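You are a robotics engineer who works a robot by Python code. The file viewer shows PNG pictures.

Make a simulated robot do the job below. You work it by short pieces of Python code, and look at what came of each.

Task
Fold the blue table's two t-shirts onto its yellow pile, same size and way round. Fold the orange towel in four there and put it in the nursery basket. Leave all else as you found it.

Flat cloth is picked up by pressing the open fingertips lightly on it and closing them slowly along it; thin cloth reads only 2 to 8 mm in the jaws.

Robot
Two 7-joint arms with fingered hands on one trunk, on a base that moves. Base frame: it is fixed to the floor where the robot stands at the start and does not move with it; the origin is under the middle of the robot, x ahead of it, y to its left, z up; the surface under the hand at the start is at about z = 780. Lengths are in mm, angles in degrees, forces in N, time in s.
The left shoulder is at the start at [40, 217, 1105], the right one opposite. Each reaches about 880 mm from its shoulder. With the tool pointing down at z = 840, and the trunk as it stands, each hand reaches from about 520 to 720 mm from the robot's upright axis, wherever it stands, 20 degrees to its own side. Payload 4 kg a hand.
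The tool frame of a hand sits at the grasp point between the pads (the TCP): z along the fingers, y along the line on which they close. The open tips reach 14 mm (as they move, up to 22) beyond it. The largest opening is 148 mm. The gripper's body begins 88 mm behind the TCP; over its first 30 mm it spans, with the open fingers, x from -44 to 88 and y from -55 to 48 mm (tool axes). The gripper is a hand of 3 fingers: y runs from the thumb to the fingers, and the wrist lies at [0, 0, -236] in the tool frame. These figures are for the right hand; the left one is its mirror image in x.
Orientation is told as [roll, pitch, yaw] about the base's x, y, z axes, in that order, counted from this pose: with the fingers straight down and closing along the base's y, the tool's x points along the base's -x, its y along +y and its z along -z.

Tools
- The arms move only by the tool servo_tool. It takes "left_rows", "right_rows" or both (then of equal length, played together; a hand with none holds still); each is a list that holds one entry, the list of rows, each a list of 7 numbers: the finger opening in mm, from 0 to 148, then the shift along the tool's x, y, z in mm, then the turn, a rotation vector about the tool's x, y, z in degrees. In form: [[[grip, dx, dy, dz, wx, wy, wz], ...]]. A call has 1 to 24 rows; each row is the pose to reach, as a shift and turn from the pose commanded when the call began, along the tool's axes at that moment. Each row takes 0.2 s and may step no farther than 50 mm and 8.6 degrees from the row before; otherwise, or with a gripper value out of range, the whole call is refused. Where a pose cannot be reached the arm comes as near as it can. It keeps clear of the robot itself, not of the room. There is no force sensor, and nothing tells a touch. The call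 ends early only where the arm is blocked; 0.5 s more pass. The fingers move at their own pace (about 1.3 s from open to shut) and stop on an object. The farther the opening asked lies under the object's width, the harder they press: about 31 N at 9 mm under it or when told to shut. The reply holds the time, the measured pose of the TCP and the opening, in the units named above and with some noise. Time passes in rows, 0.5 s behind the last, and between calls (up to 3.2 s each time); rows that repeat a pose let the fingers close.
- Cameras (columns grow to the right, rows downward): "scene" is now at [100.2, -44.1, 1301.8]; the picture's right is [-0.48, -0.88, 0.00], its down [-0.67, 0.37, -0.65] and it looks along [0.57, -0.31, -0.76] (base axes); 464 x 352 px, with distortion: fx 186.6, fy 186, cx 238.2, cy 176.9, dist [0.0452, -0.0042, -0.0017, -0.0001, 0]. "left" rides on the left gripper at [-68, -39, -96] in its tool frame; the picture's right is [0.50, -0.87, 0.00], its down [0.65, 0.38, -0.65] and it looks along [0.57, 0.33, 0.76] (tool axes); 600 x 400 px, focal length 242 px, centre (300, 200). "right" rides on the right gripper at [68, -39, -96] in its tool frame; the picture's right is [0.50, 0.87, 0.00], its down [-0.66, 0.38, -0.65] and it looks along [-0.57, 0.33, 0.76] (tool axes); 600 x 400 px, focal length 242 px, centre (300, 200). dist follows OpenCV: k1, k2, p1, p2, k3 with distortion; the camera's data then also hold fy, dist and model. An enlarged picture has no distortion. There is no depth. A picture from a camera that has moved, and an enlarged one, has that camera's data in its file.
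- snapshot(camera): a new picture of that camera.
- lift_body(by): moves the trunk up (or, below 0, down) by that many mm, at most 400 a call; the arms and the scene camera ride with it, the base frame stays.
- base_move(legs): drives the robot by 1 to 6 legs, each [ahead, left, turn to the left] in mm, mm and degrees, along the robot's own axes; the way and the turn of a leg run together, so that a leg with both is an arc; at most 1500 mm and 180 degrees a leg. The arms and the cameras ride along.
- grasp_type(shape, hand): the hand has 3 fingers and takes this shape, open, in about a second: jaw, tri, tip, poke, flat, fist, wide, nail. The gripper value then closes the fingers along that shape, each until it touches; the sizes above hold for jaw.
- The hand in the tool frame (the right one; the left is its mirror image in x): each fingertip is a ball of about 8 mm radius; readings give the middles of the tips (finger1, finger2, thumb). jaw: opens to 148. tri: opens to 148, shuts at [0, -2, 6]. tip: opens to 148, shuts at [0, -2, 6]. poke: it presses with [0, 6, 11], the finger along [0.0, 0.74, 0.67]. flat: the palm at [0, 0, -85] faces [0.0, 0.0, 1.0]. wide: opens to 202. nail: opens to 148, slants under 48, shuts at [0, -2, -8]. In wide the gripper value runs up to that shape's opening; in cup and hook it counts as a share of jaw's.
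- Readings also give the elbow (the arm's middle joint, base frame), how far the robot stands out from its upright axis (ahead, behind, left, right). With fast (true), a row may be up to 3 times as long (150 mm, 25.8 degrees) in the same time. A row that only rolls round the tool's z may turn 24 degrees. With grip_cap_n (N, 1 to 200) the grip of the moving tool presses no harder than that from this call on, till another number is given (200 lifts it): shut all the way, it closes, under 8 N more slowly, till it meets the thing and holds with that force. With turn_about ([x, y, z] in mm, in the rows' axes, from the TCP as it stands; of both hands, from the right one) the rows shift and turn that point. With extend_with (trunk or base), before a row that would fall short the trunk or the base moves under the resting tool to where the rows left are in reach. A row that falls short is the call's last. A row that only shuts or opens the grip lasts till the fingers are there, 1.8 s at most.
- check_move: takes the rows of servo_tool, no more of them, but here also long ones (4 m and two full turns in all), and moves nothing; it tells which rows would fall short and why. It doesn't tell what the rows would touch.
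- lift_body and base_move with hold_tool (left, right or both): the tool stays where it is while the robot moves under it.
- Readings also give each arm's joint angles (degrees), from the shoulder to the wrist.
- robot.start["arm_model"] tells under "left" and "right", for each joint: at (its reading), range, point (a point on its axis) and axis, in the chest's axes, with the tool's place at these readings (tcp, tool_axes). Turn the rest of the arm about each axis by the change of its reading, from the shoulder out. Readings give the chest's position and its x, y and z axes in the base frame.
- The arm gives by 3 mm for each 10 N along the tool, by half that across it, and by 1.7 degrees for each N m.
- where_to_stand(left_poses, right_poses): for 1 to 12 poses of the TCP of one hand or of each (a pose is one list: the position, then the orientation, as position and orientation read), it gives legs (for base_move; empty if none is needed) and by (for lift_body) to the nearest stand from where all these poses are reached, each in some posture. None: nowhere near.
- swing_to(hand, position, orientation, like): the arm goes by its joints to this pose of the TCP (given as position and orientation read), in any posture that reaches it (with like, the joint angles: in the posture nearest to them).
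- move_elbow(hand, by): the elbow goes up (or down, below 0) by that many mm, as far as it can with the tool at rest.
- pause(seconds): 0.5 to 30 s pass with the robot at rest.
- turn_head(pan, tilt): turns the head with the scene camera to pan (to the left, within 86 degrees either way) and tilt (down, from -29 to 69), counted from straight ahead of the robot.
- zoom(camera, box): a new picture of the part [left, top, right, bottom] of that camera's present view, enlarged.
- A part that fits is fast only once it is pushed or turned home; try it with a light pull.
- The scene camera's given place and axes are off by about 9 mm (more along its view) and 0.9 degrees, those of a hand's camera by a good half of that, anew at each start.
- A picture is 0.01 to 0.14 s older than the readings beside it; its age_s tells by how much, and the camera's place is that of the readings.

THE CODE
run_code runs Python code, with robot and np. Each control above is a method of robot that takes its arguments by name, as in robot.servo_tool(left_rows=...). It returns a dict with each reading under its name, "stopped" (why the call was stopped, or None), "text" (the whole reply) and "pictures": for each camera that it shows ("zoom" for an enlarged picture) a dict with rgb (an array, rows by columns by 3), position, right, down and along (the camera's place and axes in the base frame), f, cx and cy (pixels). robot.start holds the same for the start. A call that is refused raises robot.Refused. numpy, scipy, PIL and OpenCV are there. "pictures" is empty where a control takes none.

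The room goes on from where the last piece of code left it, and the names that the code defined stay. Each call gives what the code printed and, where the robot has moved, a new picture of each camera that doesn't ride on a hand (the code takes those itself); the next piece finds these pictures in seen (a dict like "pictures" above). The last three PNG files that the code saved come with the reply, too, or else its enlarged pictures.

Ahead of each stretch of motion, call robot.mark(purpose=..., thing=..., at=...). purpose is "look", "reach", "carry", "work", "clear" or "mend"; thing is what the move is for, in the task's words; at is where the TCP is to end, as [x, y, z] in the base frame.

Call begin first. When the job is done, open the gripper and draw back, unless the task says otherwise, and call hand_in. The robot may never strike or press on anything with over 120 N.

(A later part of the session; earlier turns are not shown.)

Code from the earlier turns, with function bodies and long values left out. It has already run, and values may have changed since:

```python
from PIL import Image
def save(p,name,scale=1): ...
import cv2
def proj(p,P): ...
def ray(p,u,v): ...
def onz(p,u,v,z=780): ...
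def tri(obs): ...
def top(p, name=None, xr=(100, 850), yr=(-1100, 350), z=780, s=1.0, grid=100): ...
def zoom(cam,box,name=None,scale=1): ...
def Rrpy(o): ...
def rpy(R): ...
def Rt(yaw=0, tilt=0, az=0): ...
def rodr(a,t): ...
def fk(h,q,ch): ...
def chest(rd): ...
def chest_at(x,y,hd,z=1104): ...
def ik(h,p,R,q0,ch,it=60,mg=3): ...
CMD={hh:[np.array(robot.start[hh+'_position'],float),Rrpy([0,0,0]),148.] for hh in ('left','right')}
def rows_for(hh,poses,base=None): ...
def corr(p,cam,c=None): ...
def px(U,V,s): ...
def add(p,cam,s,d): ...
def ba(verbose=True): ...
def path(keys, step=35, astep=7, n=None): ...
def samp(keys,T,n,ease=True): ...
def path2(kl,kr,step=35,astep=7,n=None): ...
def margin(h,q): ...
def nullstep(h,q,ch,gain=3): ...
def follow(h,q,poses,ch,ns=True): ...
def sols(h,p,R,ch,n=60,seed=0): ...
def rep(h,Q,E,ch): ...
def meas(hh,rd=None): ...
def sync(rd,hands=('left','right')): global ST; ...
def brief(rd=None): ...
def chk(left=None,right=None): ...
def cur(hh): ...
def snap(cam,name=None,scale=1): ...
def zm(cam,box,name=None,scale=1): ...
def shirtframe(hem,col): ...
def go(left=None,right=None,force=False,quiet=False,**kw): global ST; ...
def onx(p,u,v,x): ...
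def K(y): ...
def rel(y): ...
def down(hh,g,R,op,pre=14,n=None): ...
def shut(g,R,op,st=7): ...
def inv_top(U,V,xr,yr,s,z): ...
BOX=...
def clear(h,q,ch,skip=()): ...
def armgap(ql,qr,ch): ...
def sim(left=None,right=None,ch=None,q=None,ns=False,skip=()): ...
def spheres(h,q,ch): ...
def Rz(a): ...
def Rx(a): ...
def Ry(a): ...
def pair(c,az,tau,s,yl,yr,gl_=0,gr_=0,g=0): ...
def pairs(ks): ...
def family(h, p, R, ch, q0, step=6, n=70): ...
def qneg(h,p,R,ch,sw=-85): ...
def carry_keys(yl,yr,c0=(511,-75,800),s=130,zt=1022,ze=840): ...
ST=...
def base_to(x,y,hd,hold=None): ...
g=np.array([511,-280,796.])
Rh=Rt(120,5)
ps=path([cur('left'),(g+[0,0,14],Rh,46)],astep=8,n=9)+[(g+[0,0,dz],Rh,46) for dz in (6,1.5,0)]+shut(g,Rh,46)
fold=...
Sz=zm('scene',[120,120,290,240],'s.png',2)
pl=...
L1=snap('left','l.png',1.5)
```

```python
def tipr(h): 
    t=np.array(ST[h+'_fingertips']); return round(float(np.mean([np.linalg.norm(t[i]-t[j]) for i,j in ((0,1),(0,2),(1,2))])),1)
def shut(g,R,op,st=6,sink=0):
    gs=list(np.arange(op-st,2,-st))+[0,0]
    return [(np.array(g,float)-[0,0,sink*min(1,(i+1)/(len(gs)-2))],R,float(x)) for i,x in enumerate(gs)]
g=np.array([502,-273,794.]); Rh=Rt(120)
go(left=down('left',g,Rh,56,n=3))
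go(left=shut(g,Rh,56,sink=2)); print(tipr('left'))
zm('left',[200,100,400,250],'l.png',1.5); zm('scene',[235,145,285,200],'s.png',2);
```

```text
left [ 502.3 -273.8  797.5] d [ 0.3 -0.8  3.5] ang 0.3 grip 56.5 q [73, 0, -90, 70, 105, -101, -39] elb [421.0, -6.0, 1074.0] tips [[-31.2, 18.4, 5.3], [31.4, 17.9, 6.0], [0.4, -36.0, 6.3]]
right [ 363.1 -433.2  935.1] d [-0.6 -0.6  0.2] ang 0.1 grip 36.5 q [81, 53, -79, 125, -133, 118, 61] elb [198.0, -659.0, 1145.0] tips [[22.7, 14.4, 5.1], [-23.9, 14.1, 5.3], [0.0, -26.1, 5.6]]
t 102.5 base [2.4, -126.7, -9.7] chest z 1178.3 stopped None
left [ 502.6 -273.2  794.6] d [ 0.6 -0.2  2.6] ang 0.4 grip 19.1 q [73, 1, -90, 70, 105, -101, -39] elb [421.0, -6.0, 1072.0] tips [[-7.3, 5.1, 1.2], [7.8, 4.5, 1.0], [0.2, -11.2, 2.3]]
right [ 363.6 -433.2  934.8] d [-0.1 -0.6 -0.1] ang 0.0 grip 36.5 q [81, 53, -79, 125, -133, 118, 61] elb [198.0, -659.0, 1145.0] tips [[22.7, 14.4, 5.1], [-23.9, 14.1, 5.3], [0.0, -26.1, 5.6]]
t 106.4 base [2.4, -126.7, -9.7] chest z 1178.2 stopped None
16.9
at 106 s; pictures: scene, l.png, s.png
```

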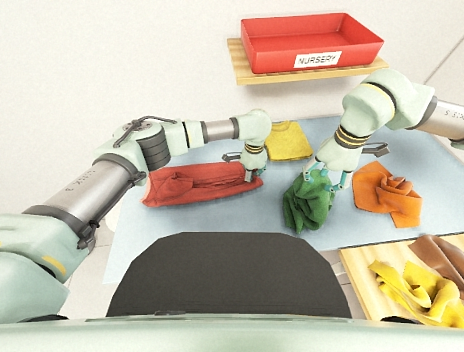

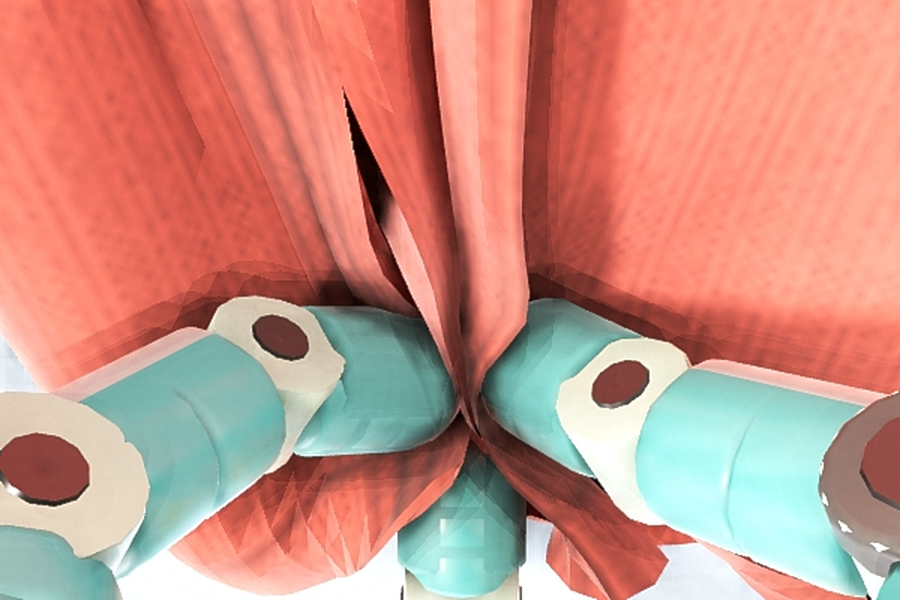

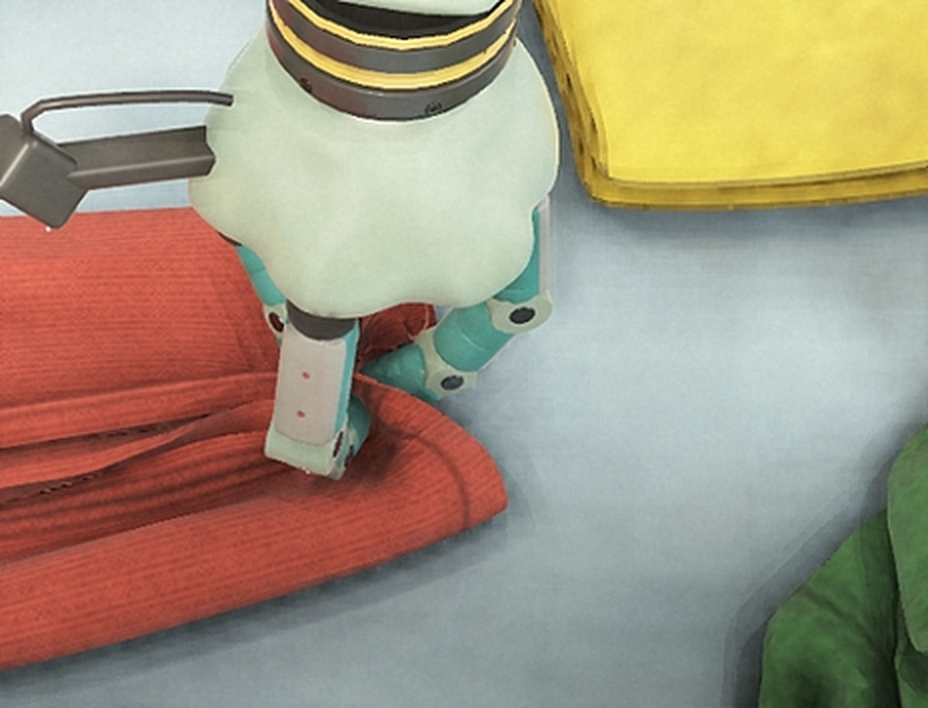

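```python
robot.mark(purpose='work',thing='red t-shirt',at=[503,70,830])
fold=path([cur('left'),(g+[0,8,25],Rh,0),([504,-195,895],Rt(120,8,-90),0),([504,-90,928],Rt(120,25,-90),0),([503,8,895],Rt(120,42,-90),0),([502,62,840],Rt(120,50,-90),0)],step=28)
sim(left=fold); go(left=fold); print(tipr('left'))
L1=snap('left','l.png',1.5); Sz=zm('scene',[120,120,290,240],'s.png',2);top(Sz,'t.png',xr=(350,680),yr=(-350,200),z=800,s=2.4,grid=50);
```

```text
left err 0 minmargin [90. 24. 57. 34. 28. 61. 57.] elbow z 1045..1120 y -4..371 maxdq 10 clear (21, 'shelf', 0) row 2 / 17
  gap (112, 1, 4) row 0
left [502.4  62.9 840.3] d [0.4 0.9 0.3] ang 0.3 grip 18.5 q [38, 64, -52, 94, 135, -69, -115] elb [257.0, 373.0, 1049.0] tips [[-7.0, 3.6, 1.0], [8.0, 4.6, 2.3], [0.2, -11.2, 2.3]]
right [ 363.9 -431.8  935.1] d [0.2 0.8 0.2] ang 0.0 grip 36.5 q [81, 53, -79, 124, -133, 118, 61] elb [198.0, -659.0, 1145.0] tips [[22.7, 14.4, 5.1], [-23.9, 14.1, 5.3], [0.0, -26.1, 5.6]]
t 110.8 base [2.4, -126.7, -9.7] chest z 1178.2 stopped None
16.4
at 111 s; pictures: scene, l.png, s.png, t.png
```

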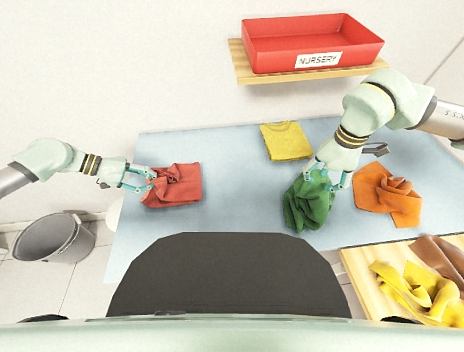

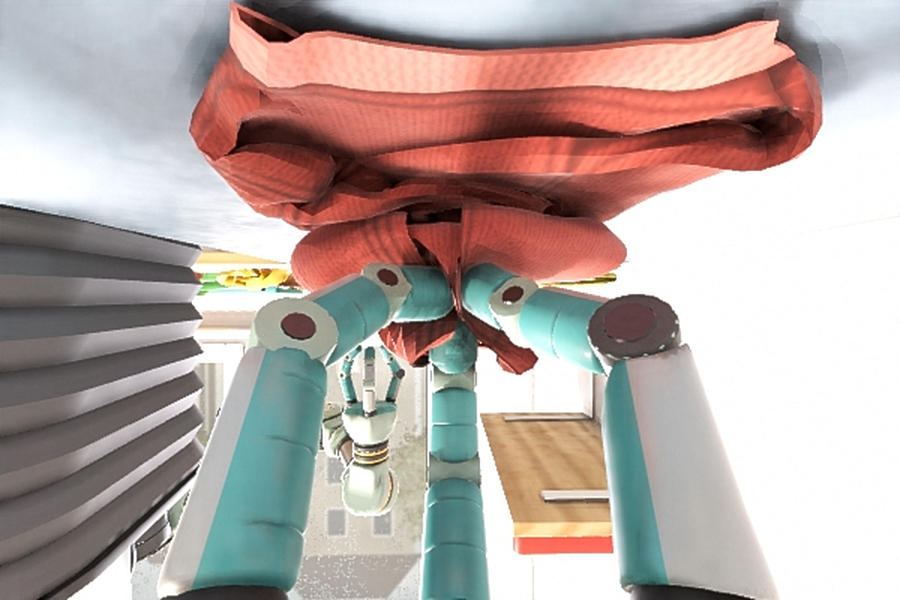

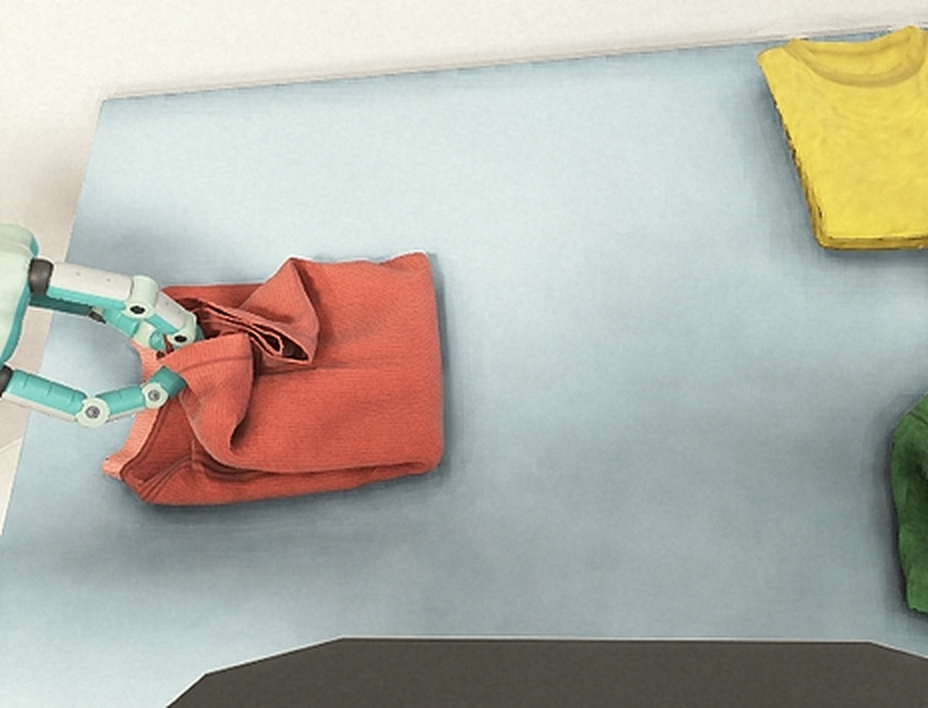

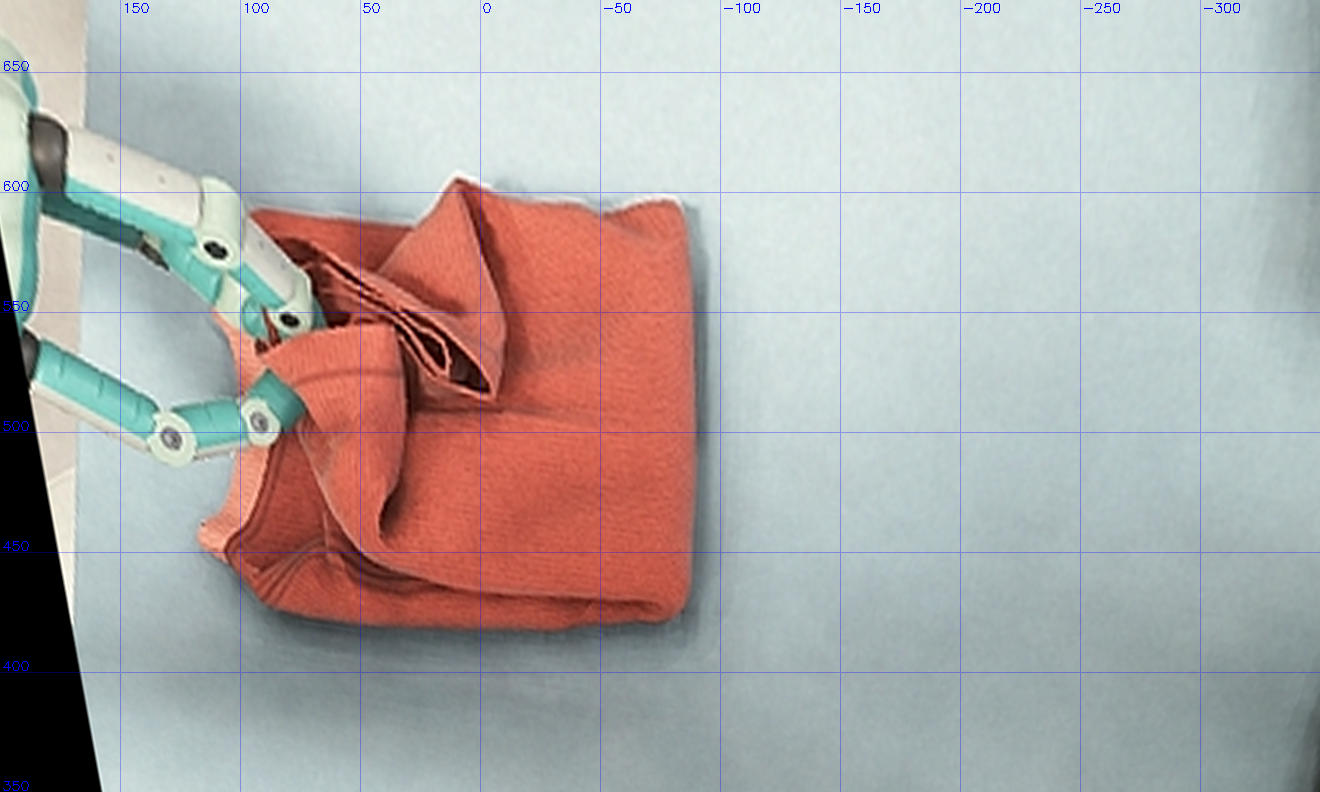

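```python
robot.mark(purpose='clear',thing='red t-shirt',at=[505,130,900])
R=Rt(120,50,-90)
pl=[([502,66,838],R,16),([502,72,837],R,32),([502,82,838],R,46),([502,97,840],R,54),([502,117,845],R,56),([503,135,860],Rt(120,46,-90),56),([505,140,885],Rt(120,39,-90),50),([507,135,910],Rt(120,32,-90),40)]
sim(left=pl); go(left=pl)
L1=snap('left','l.png',1.5); Sz=zm('scene',[120,120,250,230],'s.png',2);top(Sz,'t.png',xr=(350,680),yr=(-200,200),z=805,s=2.4,grid=50);
```

```text
left err 0 minmargin [102.  75.  92.  45.  20.  76.  51.] elbow z 1044..1107 y 373..397 maxdq 13 clear (34, 'table', 7) row 0 / 8
  gap (465, 5, 5) row 0
left [506.6 135.2 910. ] d [-0.4  0.2  0. ] ang 0.1 grip 39.5 q [52, 72, -53, 100, 132, -88, -93] elb [256.0, 393.0, 1108.0] tips [[-23.1, 13.4, 4.8], [23.1, 13.5, 4.9], [0.0, -26.2, 4.7]]
right [ 364.  -431.8  935. ] d [0.3 0.8 0.1] ang 0.0 grip 36.5 q [81, 53, -79, 124, -133, 118, 61] elb [198.0, -659.0, 1145.0] tips [[22.7, 14.4, 5.1], [-23.9, 14.1, 5.3], [0.0, -26.1, 5.6]]
t 113.0 base [2.4, -126.7, -9.7] chest z 1178.2 stopped None
at 113 s; pictures: scene, l.png, s.png, t.png
```

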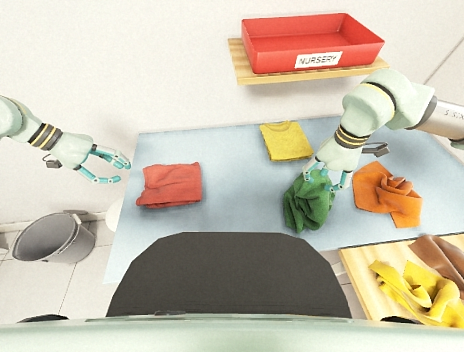

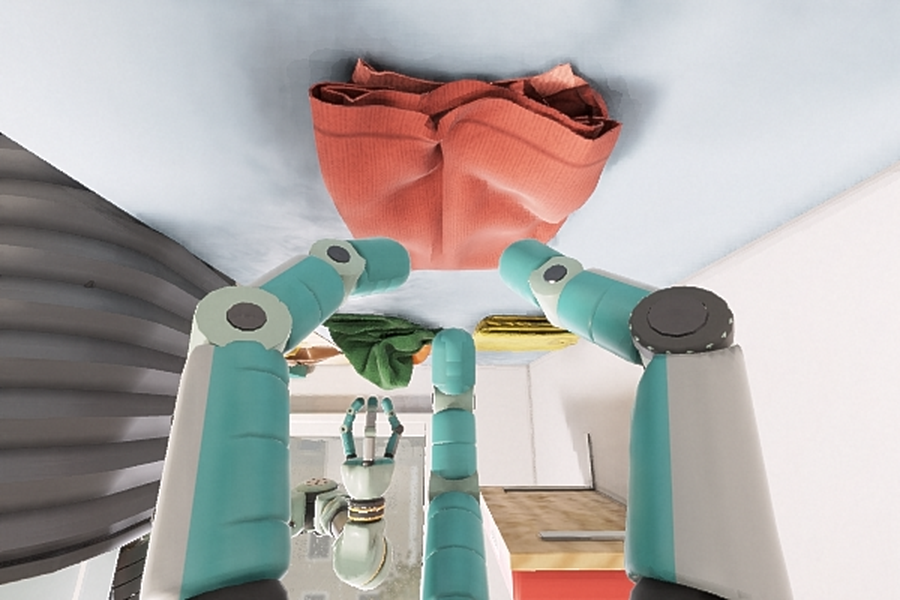

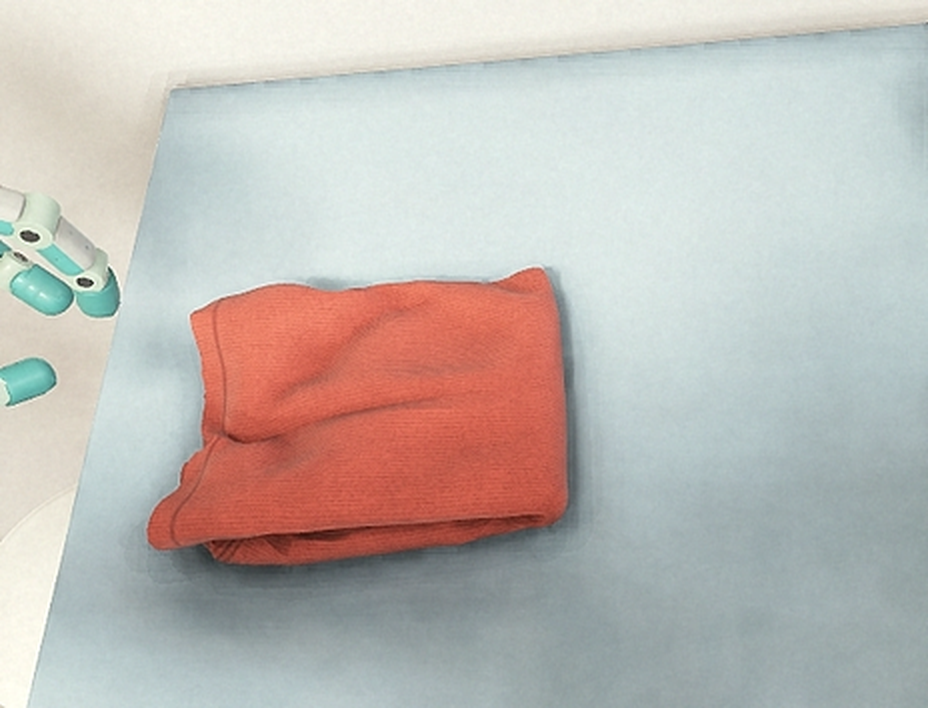

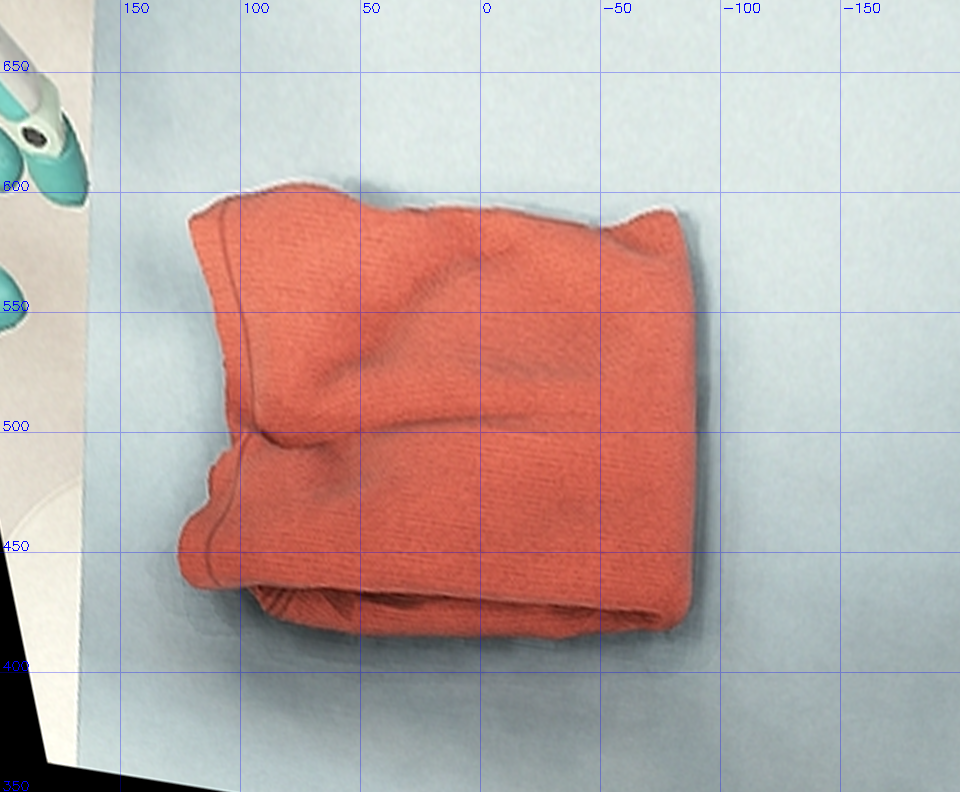

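```python
def carry_keys(yl,yr,c0,s,zt,ze,az0=-90,xe=562):
    return [pair(c0,az0,0,s,yl,yr,5,8),pair((c0[0],c0[1]+40,c0[2]+110),az0,0,s,yl,yr,5,10),pair((c0[0]+5,c0[1]+25,zt+5),az0+8,8,s,yl,yr,6,12),pair((570,-110,zt+8),-40,55,s,yl,yr,10,14),pair((620,-260,zt),-15,90,s,yl,yr,14,10),pair((650,-430,zt),0,96,s,yl,yr,20,4),pair((765,-448,zt),0,98,s,yl,yr,20,4),pair((660,-448,(zt+ze)/2),0,72,s,yl,yr,20,6),pair((xe,-448,ze),0,42,s,yl,yr,16,8)]
ch=chest(ST); kl,kr=pairs(carry_keys(168,12,(506.5,-80,800),135,1025,845)); pl,pr=path2(kl,kr)
qq={h:qneg(h,k[0][0],k[0][1],ch) for h,k in (('left',kl),('right',kr))}; print(qq); print(sim(pl,pr,ch,qq))
tgt=kr[0][0]+[0,0,85]; q1=qneg('right',tgt,kr[0][1],ch); q0=np.array(ST['right_joint angles']); print(q0,q1.round())
for t in np.linspace(0,1,9):
    q=q0+(q1-q0)*t; p,R,P,A=fk('right',q,ch); print(p.round(),R[:,2].round(2),clear('right',q,ch),armgap(np.array(ST['left_joint angles']),q,ch))
```

```text
{'left': array([  70.82010969,   23.04927191,  -82.14092012,   72.35462092,
        110.93907491, -106.08215161, -100.10591788]), 'right': array([  62.37154068,   -3.27426458,  -84.00055386,   90.44157485,
         93.85615022, -117.57421795,  107.49997435])}
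  left err 0 minmargin [76.  3. 64. 24. 23. 45. 73.] elbow z 904..1207 y -96..322 maxdq 16 clear (23, 'shelf', 5) row 25 / 43
  right err 0 minmargin [68. 13.  3. 24. 34.  5. 53.] elbow z 1026..1228 y -638..-309 maxdq 18 clear (24, 'shelf', 5) row 25 / 43
  gap (44, 5, 5) row 0
{'left': array([ 35.33635235, -19.97683885, -40.81212239,  77.44272311,
        14.54011721, -93.81489911, -25.12666503]), 'right': array([ 102.48668978,   46.21454392, -143.86019555,   97.31009494,
         25.34165013,  -18.59591277,    2.72303839])}
[  80.6   53.2  -78.9  124.4 -132.6  117.9   60.7] [  73.   -4.  -81.   95.  109. -125.  116.]
[ 361. -429.  938.] [ 0.01  0.   -1.  ] (162, 'basket', 1) (510, 5, 5)
[ 360. -284.  958.] [-0.1   0.47 -0.88] (134, 'basket', 1) (394, 5, 5)
[ 363. -156. 1037.] [-0.16  0.85 -0.5 ] (116, 'basket', 1) (293, 5, 6)
[ 411.  -79. 1131.] [-0.02  1.   -0.06] (106, 'basket', 1) (247, 5, 6)
[ 501.  -49. 1170.] [0.33 0.94 0.14] (90, 'shelf', 4) (229, 4, 6)
[ 579.  -43. 1119.] [ 0.64  0.77 -0.05] (74, 'shelf', 4) (199, 5, 5)
[ 588.  -46. 1013.] [ 0.69  0.55 -0.47] (94, 'shelf', 4) (151, 5, 7)
[524. -59. 921.] [ 0.45  0.29 -0.85] (123, 'shelf', 2) (123, 5, 7)
[439. -80. 885.] [ 0.14 -0.   -0.99] (144, 'shelf', 9) (149, 5, 7)
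at 113 s; pictures: none, as the robot has not moved
```

```python
robot.mark(purpose='reach',thing='folded red t-shirt',at=kr[0][0].tolist())
def swing(h,p,R,q):
    global ST
    rd=robot.swing_to(hand=h,position=list(map(float,p)),orientation=rpy(R).tolist(),like=list(map(float,q))); ST=rd
    CMD[h]=[np.array(p,float),R.copy(),CMD[h][2]]; brief()
    if rd['stopped']: print(rd['text']); sync(rd); raise RuntimeError('stopped')
swing('right',tgt,kr[0][1],q1)
a,b=path2([cur('left'),([560,20,900],Rt(85,12,-90),46),(kl[0][0]+[0,0,60],kl[0][1],52)],[cur('right'),(kr[0][0]+[0,0,75],kr[0][1],46),(kr[0][0]+[0,0,60],kr[0][1],52)],astep=7.5)
sim(a,b); go(a,b)
print(chk([kl[0]]+pl,[kr[0]]+pr))
L1=snap('left','l.png',1.5); R1=snap('right','r.png',1.5)
```

```text
left [506.7 135.7 909.9] d [-0.3  0.7 -0.1] ang 0.1 grip 38.9 q [52, 71, -53, 100, 132, -88, -93] elb [257.0, 393.0, 1108.0] tips [[-24.5, 14.1, 5.4], [23.3, 14.2, 6.0], [0.6, -28.6, 6.9]]
right [439.  -79.6 885. ] d [0.  0.4 0. ] ang 0.3 grip 36.5 q [73, -3, -82, 96, 109, -124, 117] elb [360.0, -356.0, 1079.0] tips [[22.7, 14.4, 5.1], [-23.9, 14.1, 5.3], [0.0, -26.1, 5.6]]
t 120.6 base [2.4, -126.7, -9.7] chest z 1179.1 stopped None
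  left err 0 minmargin [98. 46. 74. 45. 34. 43. 79.] elbow z 1079..1099 y 145..386 maxdq 7 clear (101, 'shelf', 0) row 9 / 10
  right err 0 minmargin [97. 20. 65. 48. 55. 40. 56.] elbow z 1057..1078 y -353..-352 maxdq 1 clear (141, 'table', 4) row 9 / 10
  gap (43, 5, 5) row 8
left [573.6 -79.5 860.7] d [-0.4  0.5  0.7] ang 0.1 grip 50.4 q [72, 25, -74, 79, 118, -120, -90] elb [428.0, 148.0, 1084.0] tips [[-28.7, 16.6, 7.0], [29.0, 16.7, 6.3], [-0.5, -33.4, 5.7]]
right [438.5 -80.1 860. ] d [-0.5 -0.1  0. ] ang 0.3 grip 50.4 q [70, -3, -83, 95, 105, -122, 115] elb [354.0, -354.0, 1060.0] tips [[29.0, 17.7, 6.2], [-28.9, 17.2, 6.5], [-0.1, -34.6, 6.7]]
t 123.1 base [2.4, -126.7, -9.7] chest z 1179.1 stopped None
every row is in reach
at 123 s; pictures: scene, l.png, r.png
```

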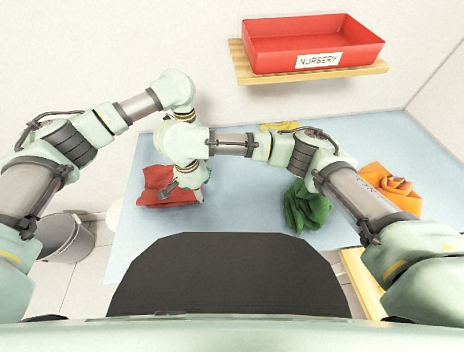

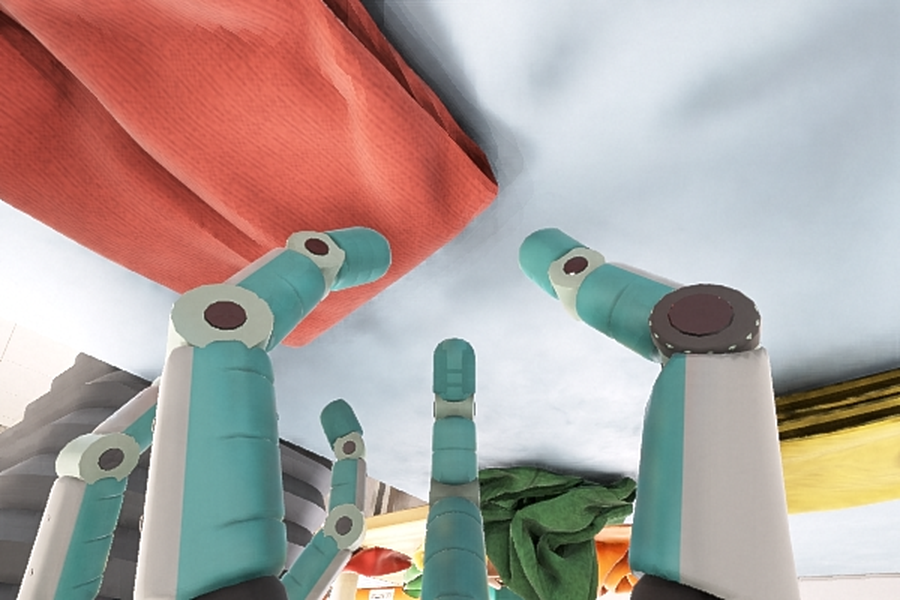

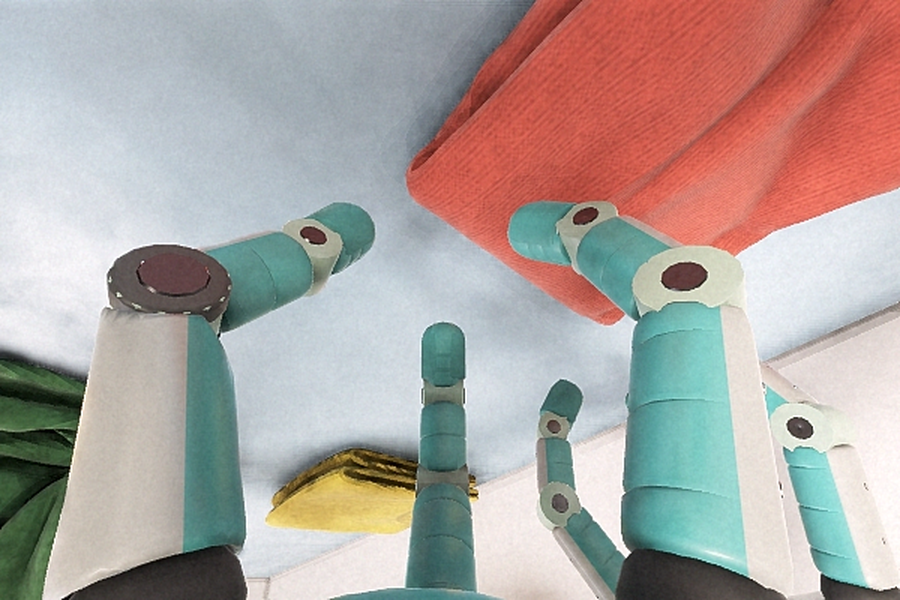

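```python
print(tri([(L1,*px(497,190,1.5)),(R1,*px(615,322,1.5))]),tri([(L1,*px(290,347,1.5)),(R1,*px(408,183,1.5))]))
a=top(L1,None,xr=(380,640),yr=(-150,50),z=798,s=3,grid=50); b=top(R1,None,xr=(380,640),yr=(-150,50),z=798,s=3,grid=50)
im=np.hstack([a,b]).copy()
for k,(kk,h_) in enumerate(((kl,'left'),(kr,'right'))):
    for t in ST[h_+'_fingertips']:
        P=kk[0][0]+kk[0][1]@np.array(t); cv2.circle(im,(int((50-P[1])*3)+600*k,int((640-P[0])*3)),24,(0,255,0),1); print(h_,P.round())
Image.fromarray(im).save('t.png')
```

```text
(array([594.7, -77.2, 802.6]), array([2.6, 2.6])) (array([425.4, -80.3, 805.3]), array([0.5, 0.5]))
left [563. -48. 794.]
left [ 551. -105.  796.]
left [606. -86. 791.]
right [451. -48. 795.]
right [ 463. -105.  797.]
right [406. -87. 789.]
at 123 s; pictures: t.png
```

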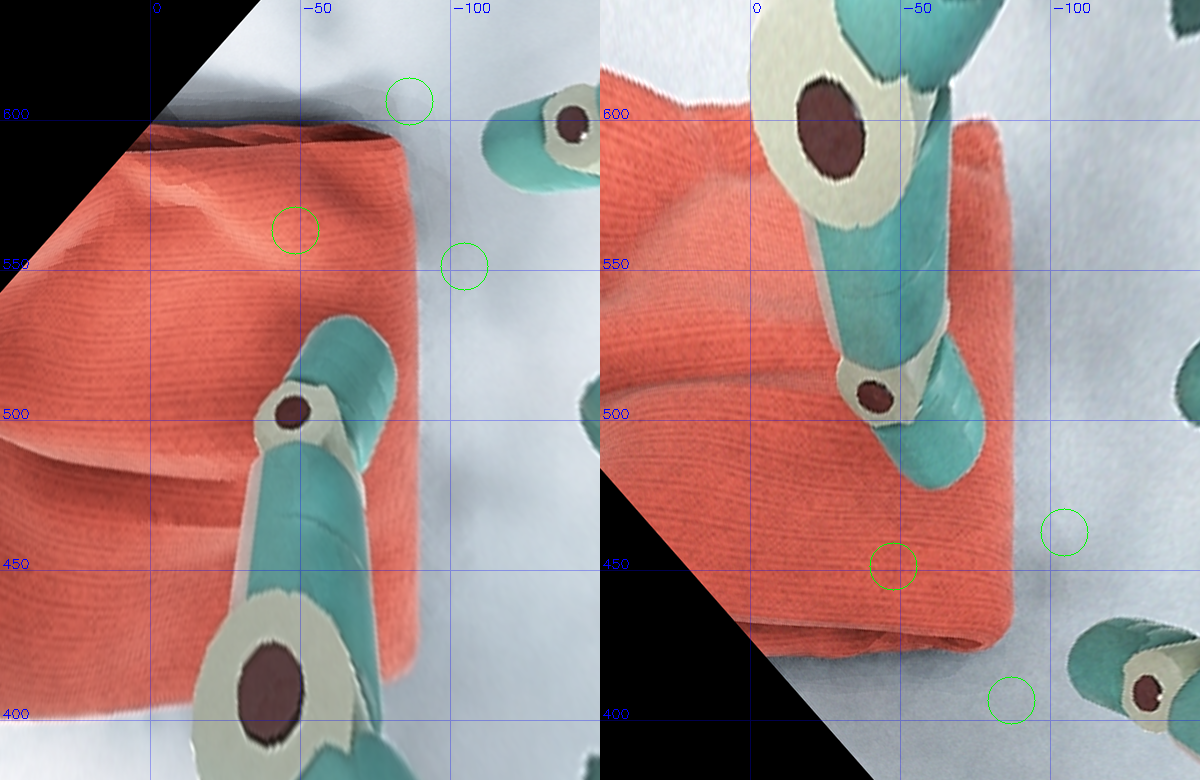

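```python
C0=(509.5,-73,800.5); SP=130
k0=pair(C0,-90,0,SP,168,12,5,8)
gl,Rl,_=k0[0]; gr,Rr,_=k0[1]
pl=down('left',gl,Rl,52,n=3)+shut(gl,Rl,52,sink=4); pr=down('right',gr,Rr,52,n=3)+shut(gr,Rr,52,sink=4)
go(pl,pr); print(tipr('left'),tipr('right'))
a=zm('left',[170,80,430,260]); b=zm('right',[170,80,430,260]); Image.fromarray(np.hstack([a['rgb'],b['rgb']])).save('z.png')
```

```text
left [574.5 -73.  797.7] d [ 0.  -0.   1.2] ang 0.1 grip 22.3 q [65, 24, -72, 74, 108, -114, -97] elb [415.0, 144.0, 1044.0] tips [[-9.6, 4.6, 1.8], [8.9, 3.8, 2.0], [-0.5, -10.4, 1.0]]
right [445.  -72.6 799.6] d [0.5 0.4 3.1] ang 0.1 grip 22.1 q [62, -5, -83, 89, 93, -119, 107] elb [334.0, -341.0, 1012.0] tips [[7.7, 6.0, 0.3], [-10.5, 3.9, 1.7], [-0.2, -11.3, 2.0]]
t 127.8 base [2.4, -126.7, -9.7] chest z 1178.9 stopped None
17.7 18.6
at 128 s; pictures: scene, z.png
```

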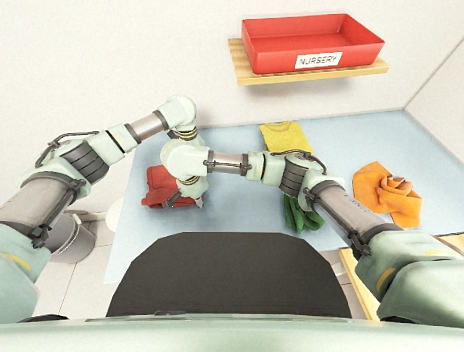

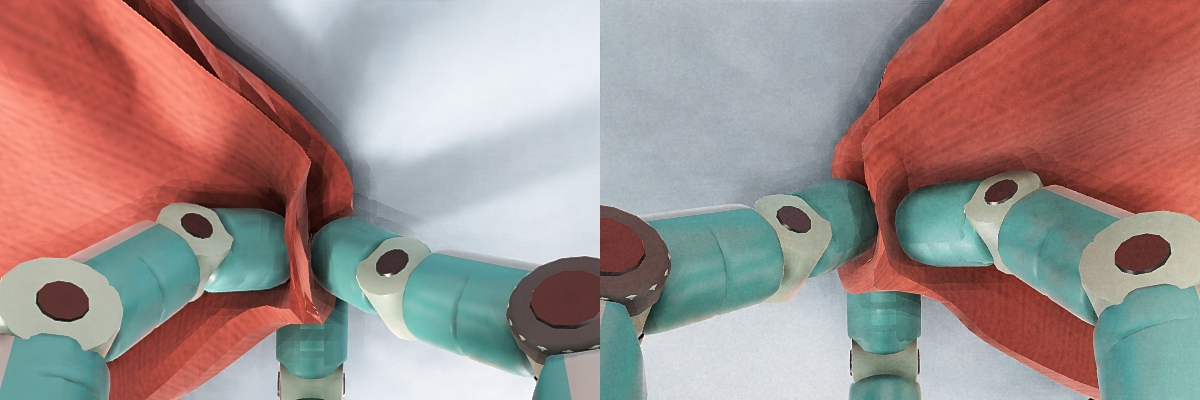

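```python
robot.mark(purpose='carry',thing='folded red t-shirt',at=[562,-448,845])
yl,yr,s,zt=168,12,SP,1030
ks=[(cur('left'),cur('right')),pair((509.5,-55,880),-90,0,s,yl,yr,5,9),pair((512,-35,990),-88,3,s,yl,yr,5,10),pair((525,-50,zt+12),-72,20,s,yl,yr,7,12),pair((570,-110,zt+10),-40,55,s,yl,yr,10,14),pair((615,-235,zt),-15,88,s,yl,yr,14,10)]
pl,pr=path2(*pairs(ks),step=34,astep=7.2); print(len(pl)); sim(pl,pr); go(pl,pr); print(tipr('left'),tipr('right'))
L1=snap('left','l.png',1.5); R1=snap('right','r.png',1.5); Sz=zm('scene',[150,40,340,190],'s.png',2);
```

```text
24
  left err 0 minmargin [83. 43. 72. 23. 26. 36. 76.] elbow z 898..1173 y 148..305 maxdq 14 clear (48, 'table', 8) row 23 / 24
  right err 0 minmargin [71.  9. 29. 24. 31.  6. 53.] elbow z 1021..1235 y -525..-287 maxdq 18 clear (21, 'shelf', 5) row 22 / 24
  gap (39, 5, 5) row 0
left [ 631.3 -172.6 1030.5] d [-0.5 -0.4  0.5] ang 0.1 grip 19.5 q [33, 20, -38, 118, 9, -59, -47] elb [304.0, 151.0, 897.0] tips [[-9.4, 2.4, 1.1], [7.7, 2.8, 3.3], [0.1, -9.2, 1.7]]
right [ 597.7 -298.3 1029.9] d [-0.5 -0.5 -0.1] ang 0.2 grip 19.7 q [93, 22, -124, 120, 28, -115, 56] elb [333.0, -517.0, 1183.0] tips [[4.5, 7.0, 0.3], [-11.2, 1.8, 2.4], [0.6, -9.9, 1.4]]
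t 133.6 base [2.4, -126.7, -9.7] chest z 1178.3 stopped None
15.5 16.9
at 135 s; pictures: scene, l.png, r.png, s.png
```

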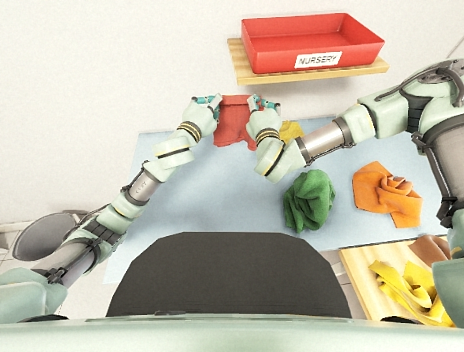

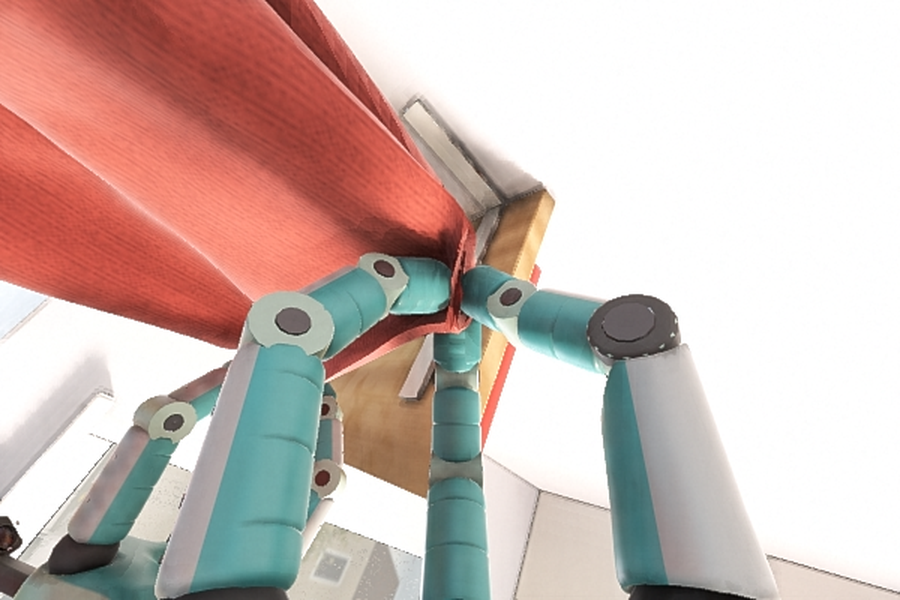

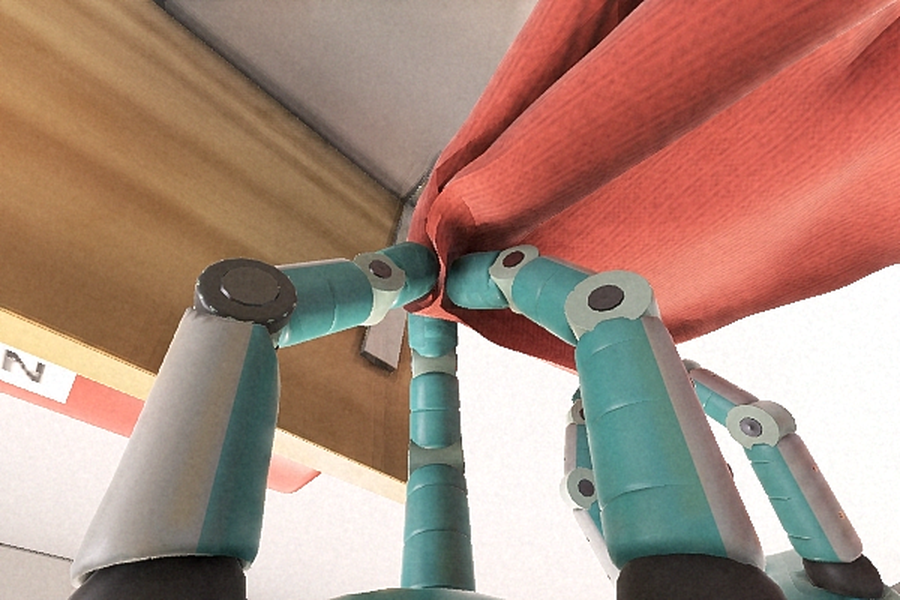

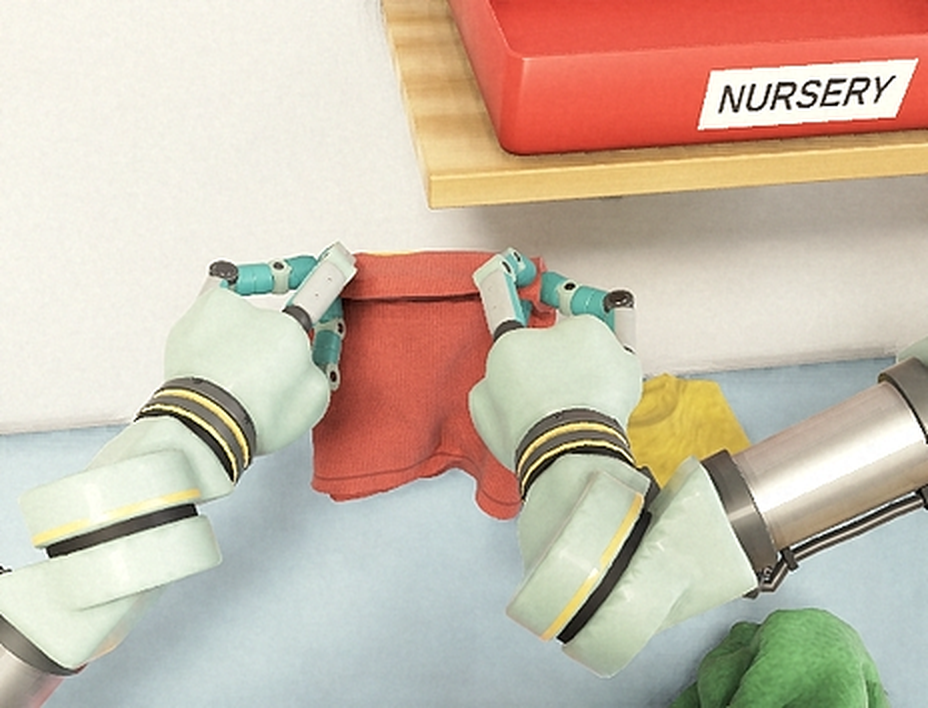

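```python
def onplane(p,u,v,P0,n):
    d=ray(p,u,v); o=np.asarray(p['position']); return o+d*((np.asarray(P0)-o)@n)/(d@n)
n_=Rz(-15)@[1,0,0]; c_=(CMD['left'][0]+CMD['right'][0])/2
for uv in [(315,487),(335,499),(450,468),(505,518),(430,252),(430,298)]:
    print(uv,[onplane(Sz,*px(*uv,2),c_+n_*o,n_).round() for o in (-15,0,15)])
```

```text
(315, 487) [array([ 622., -151.,  859.]), array([ 638., -151.,  844.]), array([ 653., -150.,  828.])]
(335, 499) [array([ 618., -165.,  847.]), array([ 634., -165.,  832.]), array([ 649., -165.,  816.])]
(450, 468) [array([ 595., -252.,  890.]), array([ 610., -255.,  875.]), array([ 624., -258.,  861.])]
(505, 518) [array([ 583., -295.,  841.]), array([ 598., -299.,  825.]), array([ 612., -303.,  809.])]
(430, 252) [array([ 599., -237., 1061.]), array([ 614., -239., 1052.]), array([ 629., -242., 1042.])]
(430, 298) [array([ 599., -237., 1030.]), array([ 614., -239., 1020.]), array([ 629., -242., 1010.])]
at 135 s; pictures: none, as the robot has not moved
```

```python
zt=1036
ks=[(cur('left'),cur('right')),pair((635,-350,zt-2),-7,94,s,yl,yr,17,7),pair((680,-436,zt),0,98,s,yl,yr,20,4),pair((770,-447,zt),1,99,s,yl,yr,20,4)]
pl,pr=path2(*pairs(ks),step=28,astep=7); print(len(pl))
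ks2=[ks[-1],pair((748,-447,1008),1,92,s,yl,yr,20,4),pair((662,-448,926),1,70,s,yl,yr,20,6),pair((574,-449,845),1,44,s,yl,yr,16,8)]
pl2,pr2=path2(*pairs(ks2),step=22,astep=6)
sim(pl+pl2,pr+pr2); print(chk(pl+pl2,pr+pr2))
go(pl,pr); print(tipr('left'),tipr('right'))
L1=snap('left','l.png',1.5); R1=snap('right','r.png',1.5); Sz=zm('scene',[200,40,390,190],'s.png',2);
```

```text
13
  left err 0 minmargin [ 99.   3. 105.  29.  94.  73. 125.] elbow z 886..1019 y -105..134 maxdq 13 clear (15, 'shelf', 5) row 3 / 27
  right err 0 minmargin [ 68.  47.   3.  25. 130.  52.  83.] elbow z 1169..1219 y -633..-525 maxdq 12 clear (16, 'shelf', 5) row 3 / 27
  gap (49, 5, 5) row 0
every row is in reach
left [ 769.5 -385.7 1035.7] d [ 0.6 -3.7 -0.3] ang 0.3 grip 19.5 q [57, -18, -42, 38, -67, -35, 3] elb [353.0, -103.0, 1015.0] tips [[-9.4, 2.4, 1.1], [7.7, 3.2, 2.2], [0.0, -10.4, 2.2]]
right [ 770.6 -514.4 1035.9] d [-0.5 -2.4 -0.1] ang 0.3 grip 19.7 q [86, 32, -123, 62, -45, -49, 75] elb [295.1, -573.0, 1144.0] tips [[4.5, 7.0, 0.3], [-11.2, 1.8, 2.4], [0.6, -9.9, 1.4]]
t 138.2 base [2.4, -126.7, -9.7] chest z 1178.8 stopped None
16.2 16.9
at 140 s; pictures: scene, l.png, r.png, s.png
```

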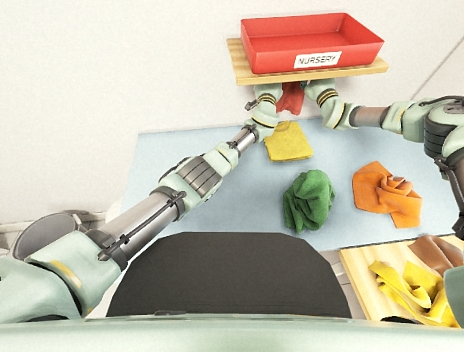

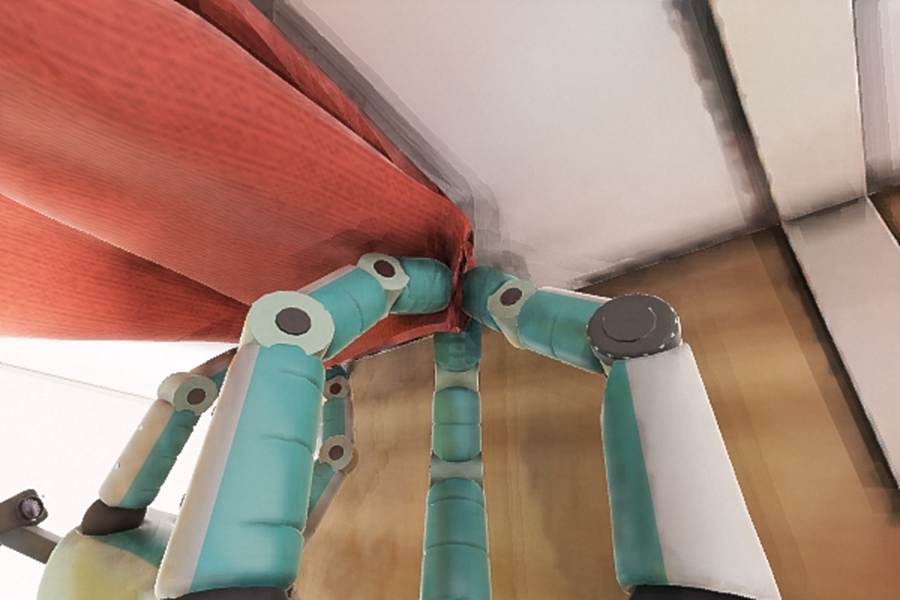

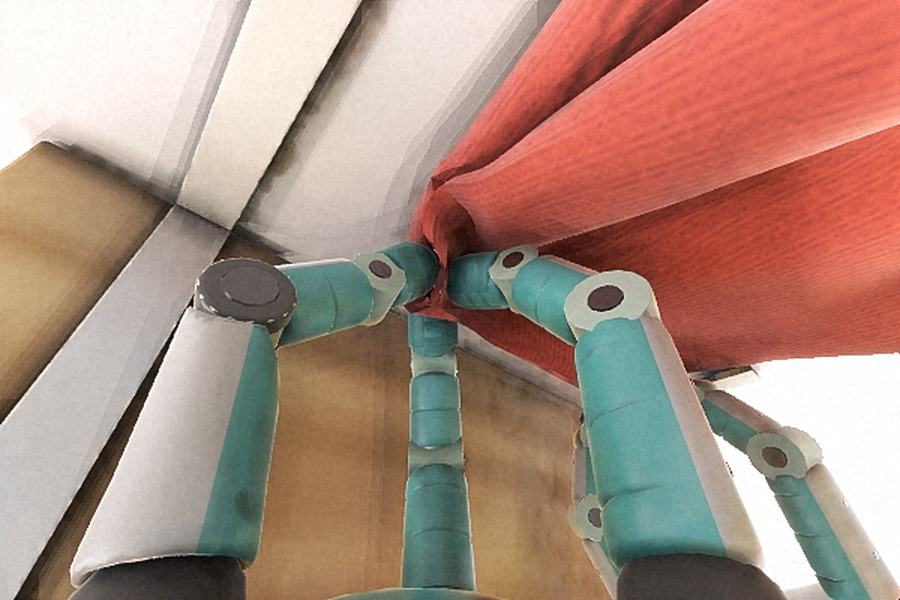

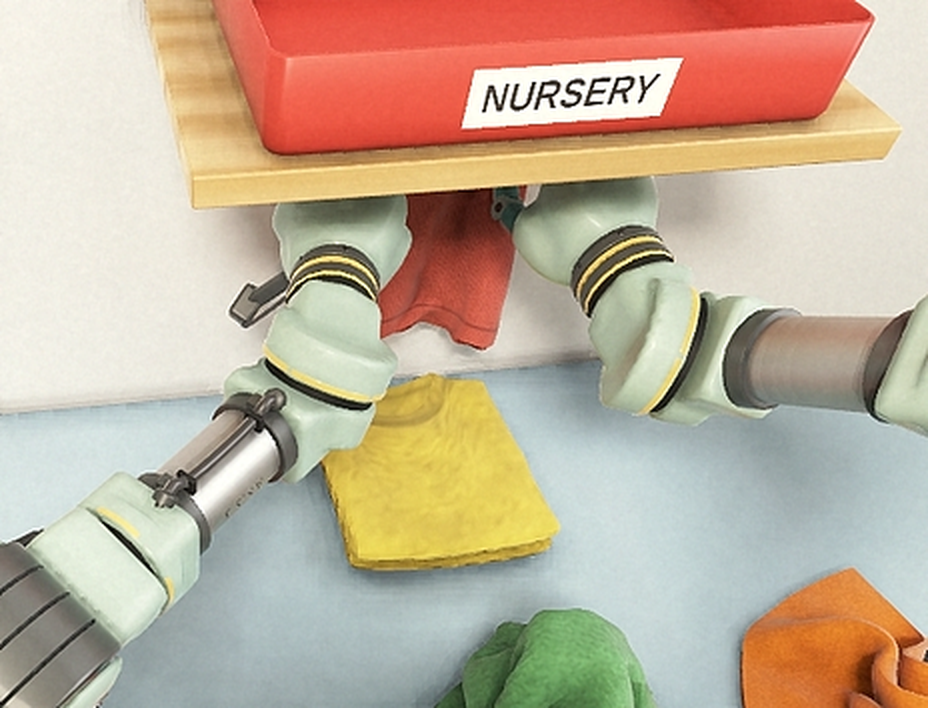

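```python
for uv in [(487,348),(422,322),(385,335)]:
    print(uv,[onx(Sz,*px(*uv,2),x).round() for x in (750,770,790)])
print('pile corners',[onz(Sz,*px(*uv,2),810).round() for uv in [(358,558),(558,522),(480,381),(434,374)]])
```

```text
(487, 348) [array([ 750., -530.,  848.]), array([ 770., -542.,  832.]), array([ 790., -554.,  816.])]
(422, 322) [array([ 750., -462.,  883.]), array([ 770., -471.,  868.]), array([ 790., -481.,  853.])]
(385, 335) [array([ 750., -430.,  874.]), array([ 770., -439.,  858.]), array([ 790., -447.,  843.])]
pile corners [array([ 558., -364.,  810.]), array([ 569., -538.,  810.]), array([ 752., -535.,  810.]), array([ 768., -495.,  810.])]
at 140 s; pictures: none, as the robot has not moved
```

```python
ks2=[(cur('left'),cur('right')),pair((764,-445,1010),1,94,s,yl,yr,20,4),pair((738,-445,982),1,86,s,yl,yr,20,4),pair((660,-446,912),1,67,s,yl,yr,20,6),pair((580,-447,846),1,45,s,yl,yr,16,8)]
pl2,pr2=path2(*pairs(ks2),step=20,astep=5)
sim(pl2,pr2); go(pl2,pr2); print(tipr('left'),tipr('right'))
L1=snap('left','l.png',1.5); R1=snap('right','r.png',1.5); Sz=zm('scene',[230,90,350,190],'s.png',2);
```

```text
left err 0 minmargin [102.   3. 106.  36.  99.  75. 131.] elbow z 920..1012 y -103..-98 maxdq 11 clear (26, 'wall', 6) row 0 / 16
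  right err 0 minmargin [ 69.  55.   3.  49. 119. 116.  96.] elbow z 1139..1209 y -633..-569 maxdq 10 clear (24, 'wall', 6) row 0 / 16
  gap (49, 5, 5) row 0
left [ 578.4 -384.6  846.2] d [-0.5 -2.6  0.2] ang 0.2 grip 18.3 q [41, -14, -51, 76, 19, -93, -15] elb [302.0, -74.0, 931.0] tips [[-11.3, 2.1, 2.7], [7.7, 4.2, 2.1], [0.2, -9.0, 2.0]]
right [ 581.2 -514.   846.1] d [ 0.1 -2.   0.1] ang 0.2 grip 18.7 q [101, 46, -141, 96, 18, -19, 8] elb [230.0, -638.0, 1205.0] tips [[4.5, 7.0, 0.3], [-11.2, 1.8, 2.4], [0.0, -10.0, 2.8]]
t 143.3 base [2.4, -126.7, -9.7] chest z 1178.4 stopped None
16.8 16.9
at 143 s; pictures: scene, l.png, r.png, s.png
```

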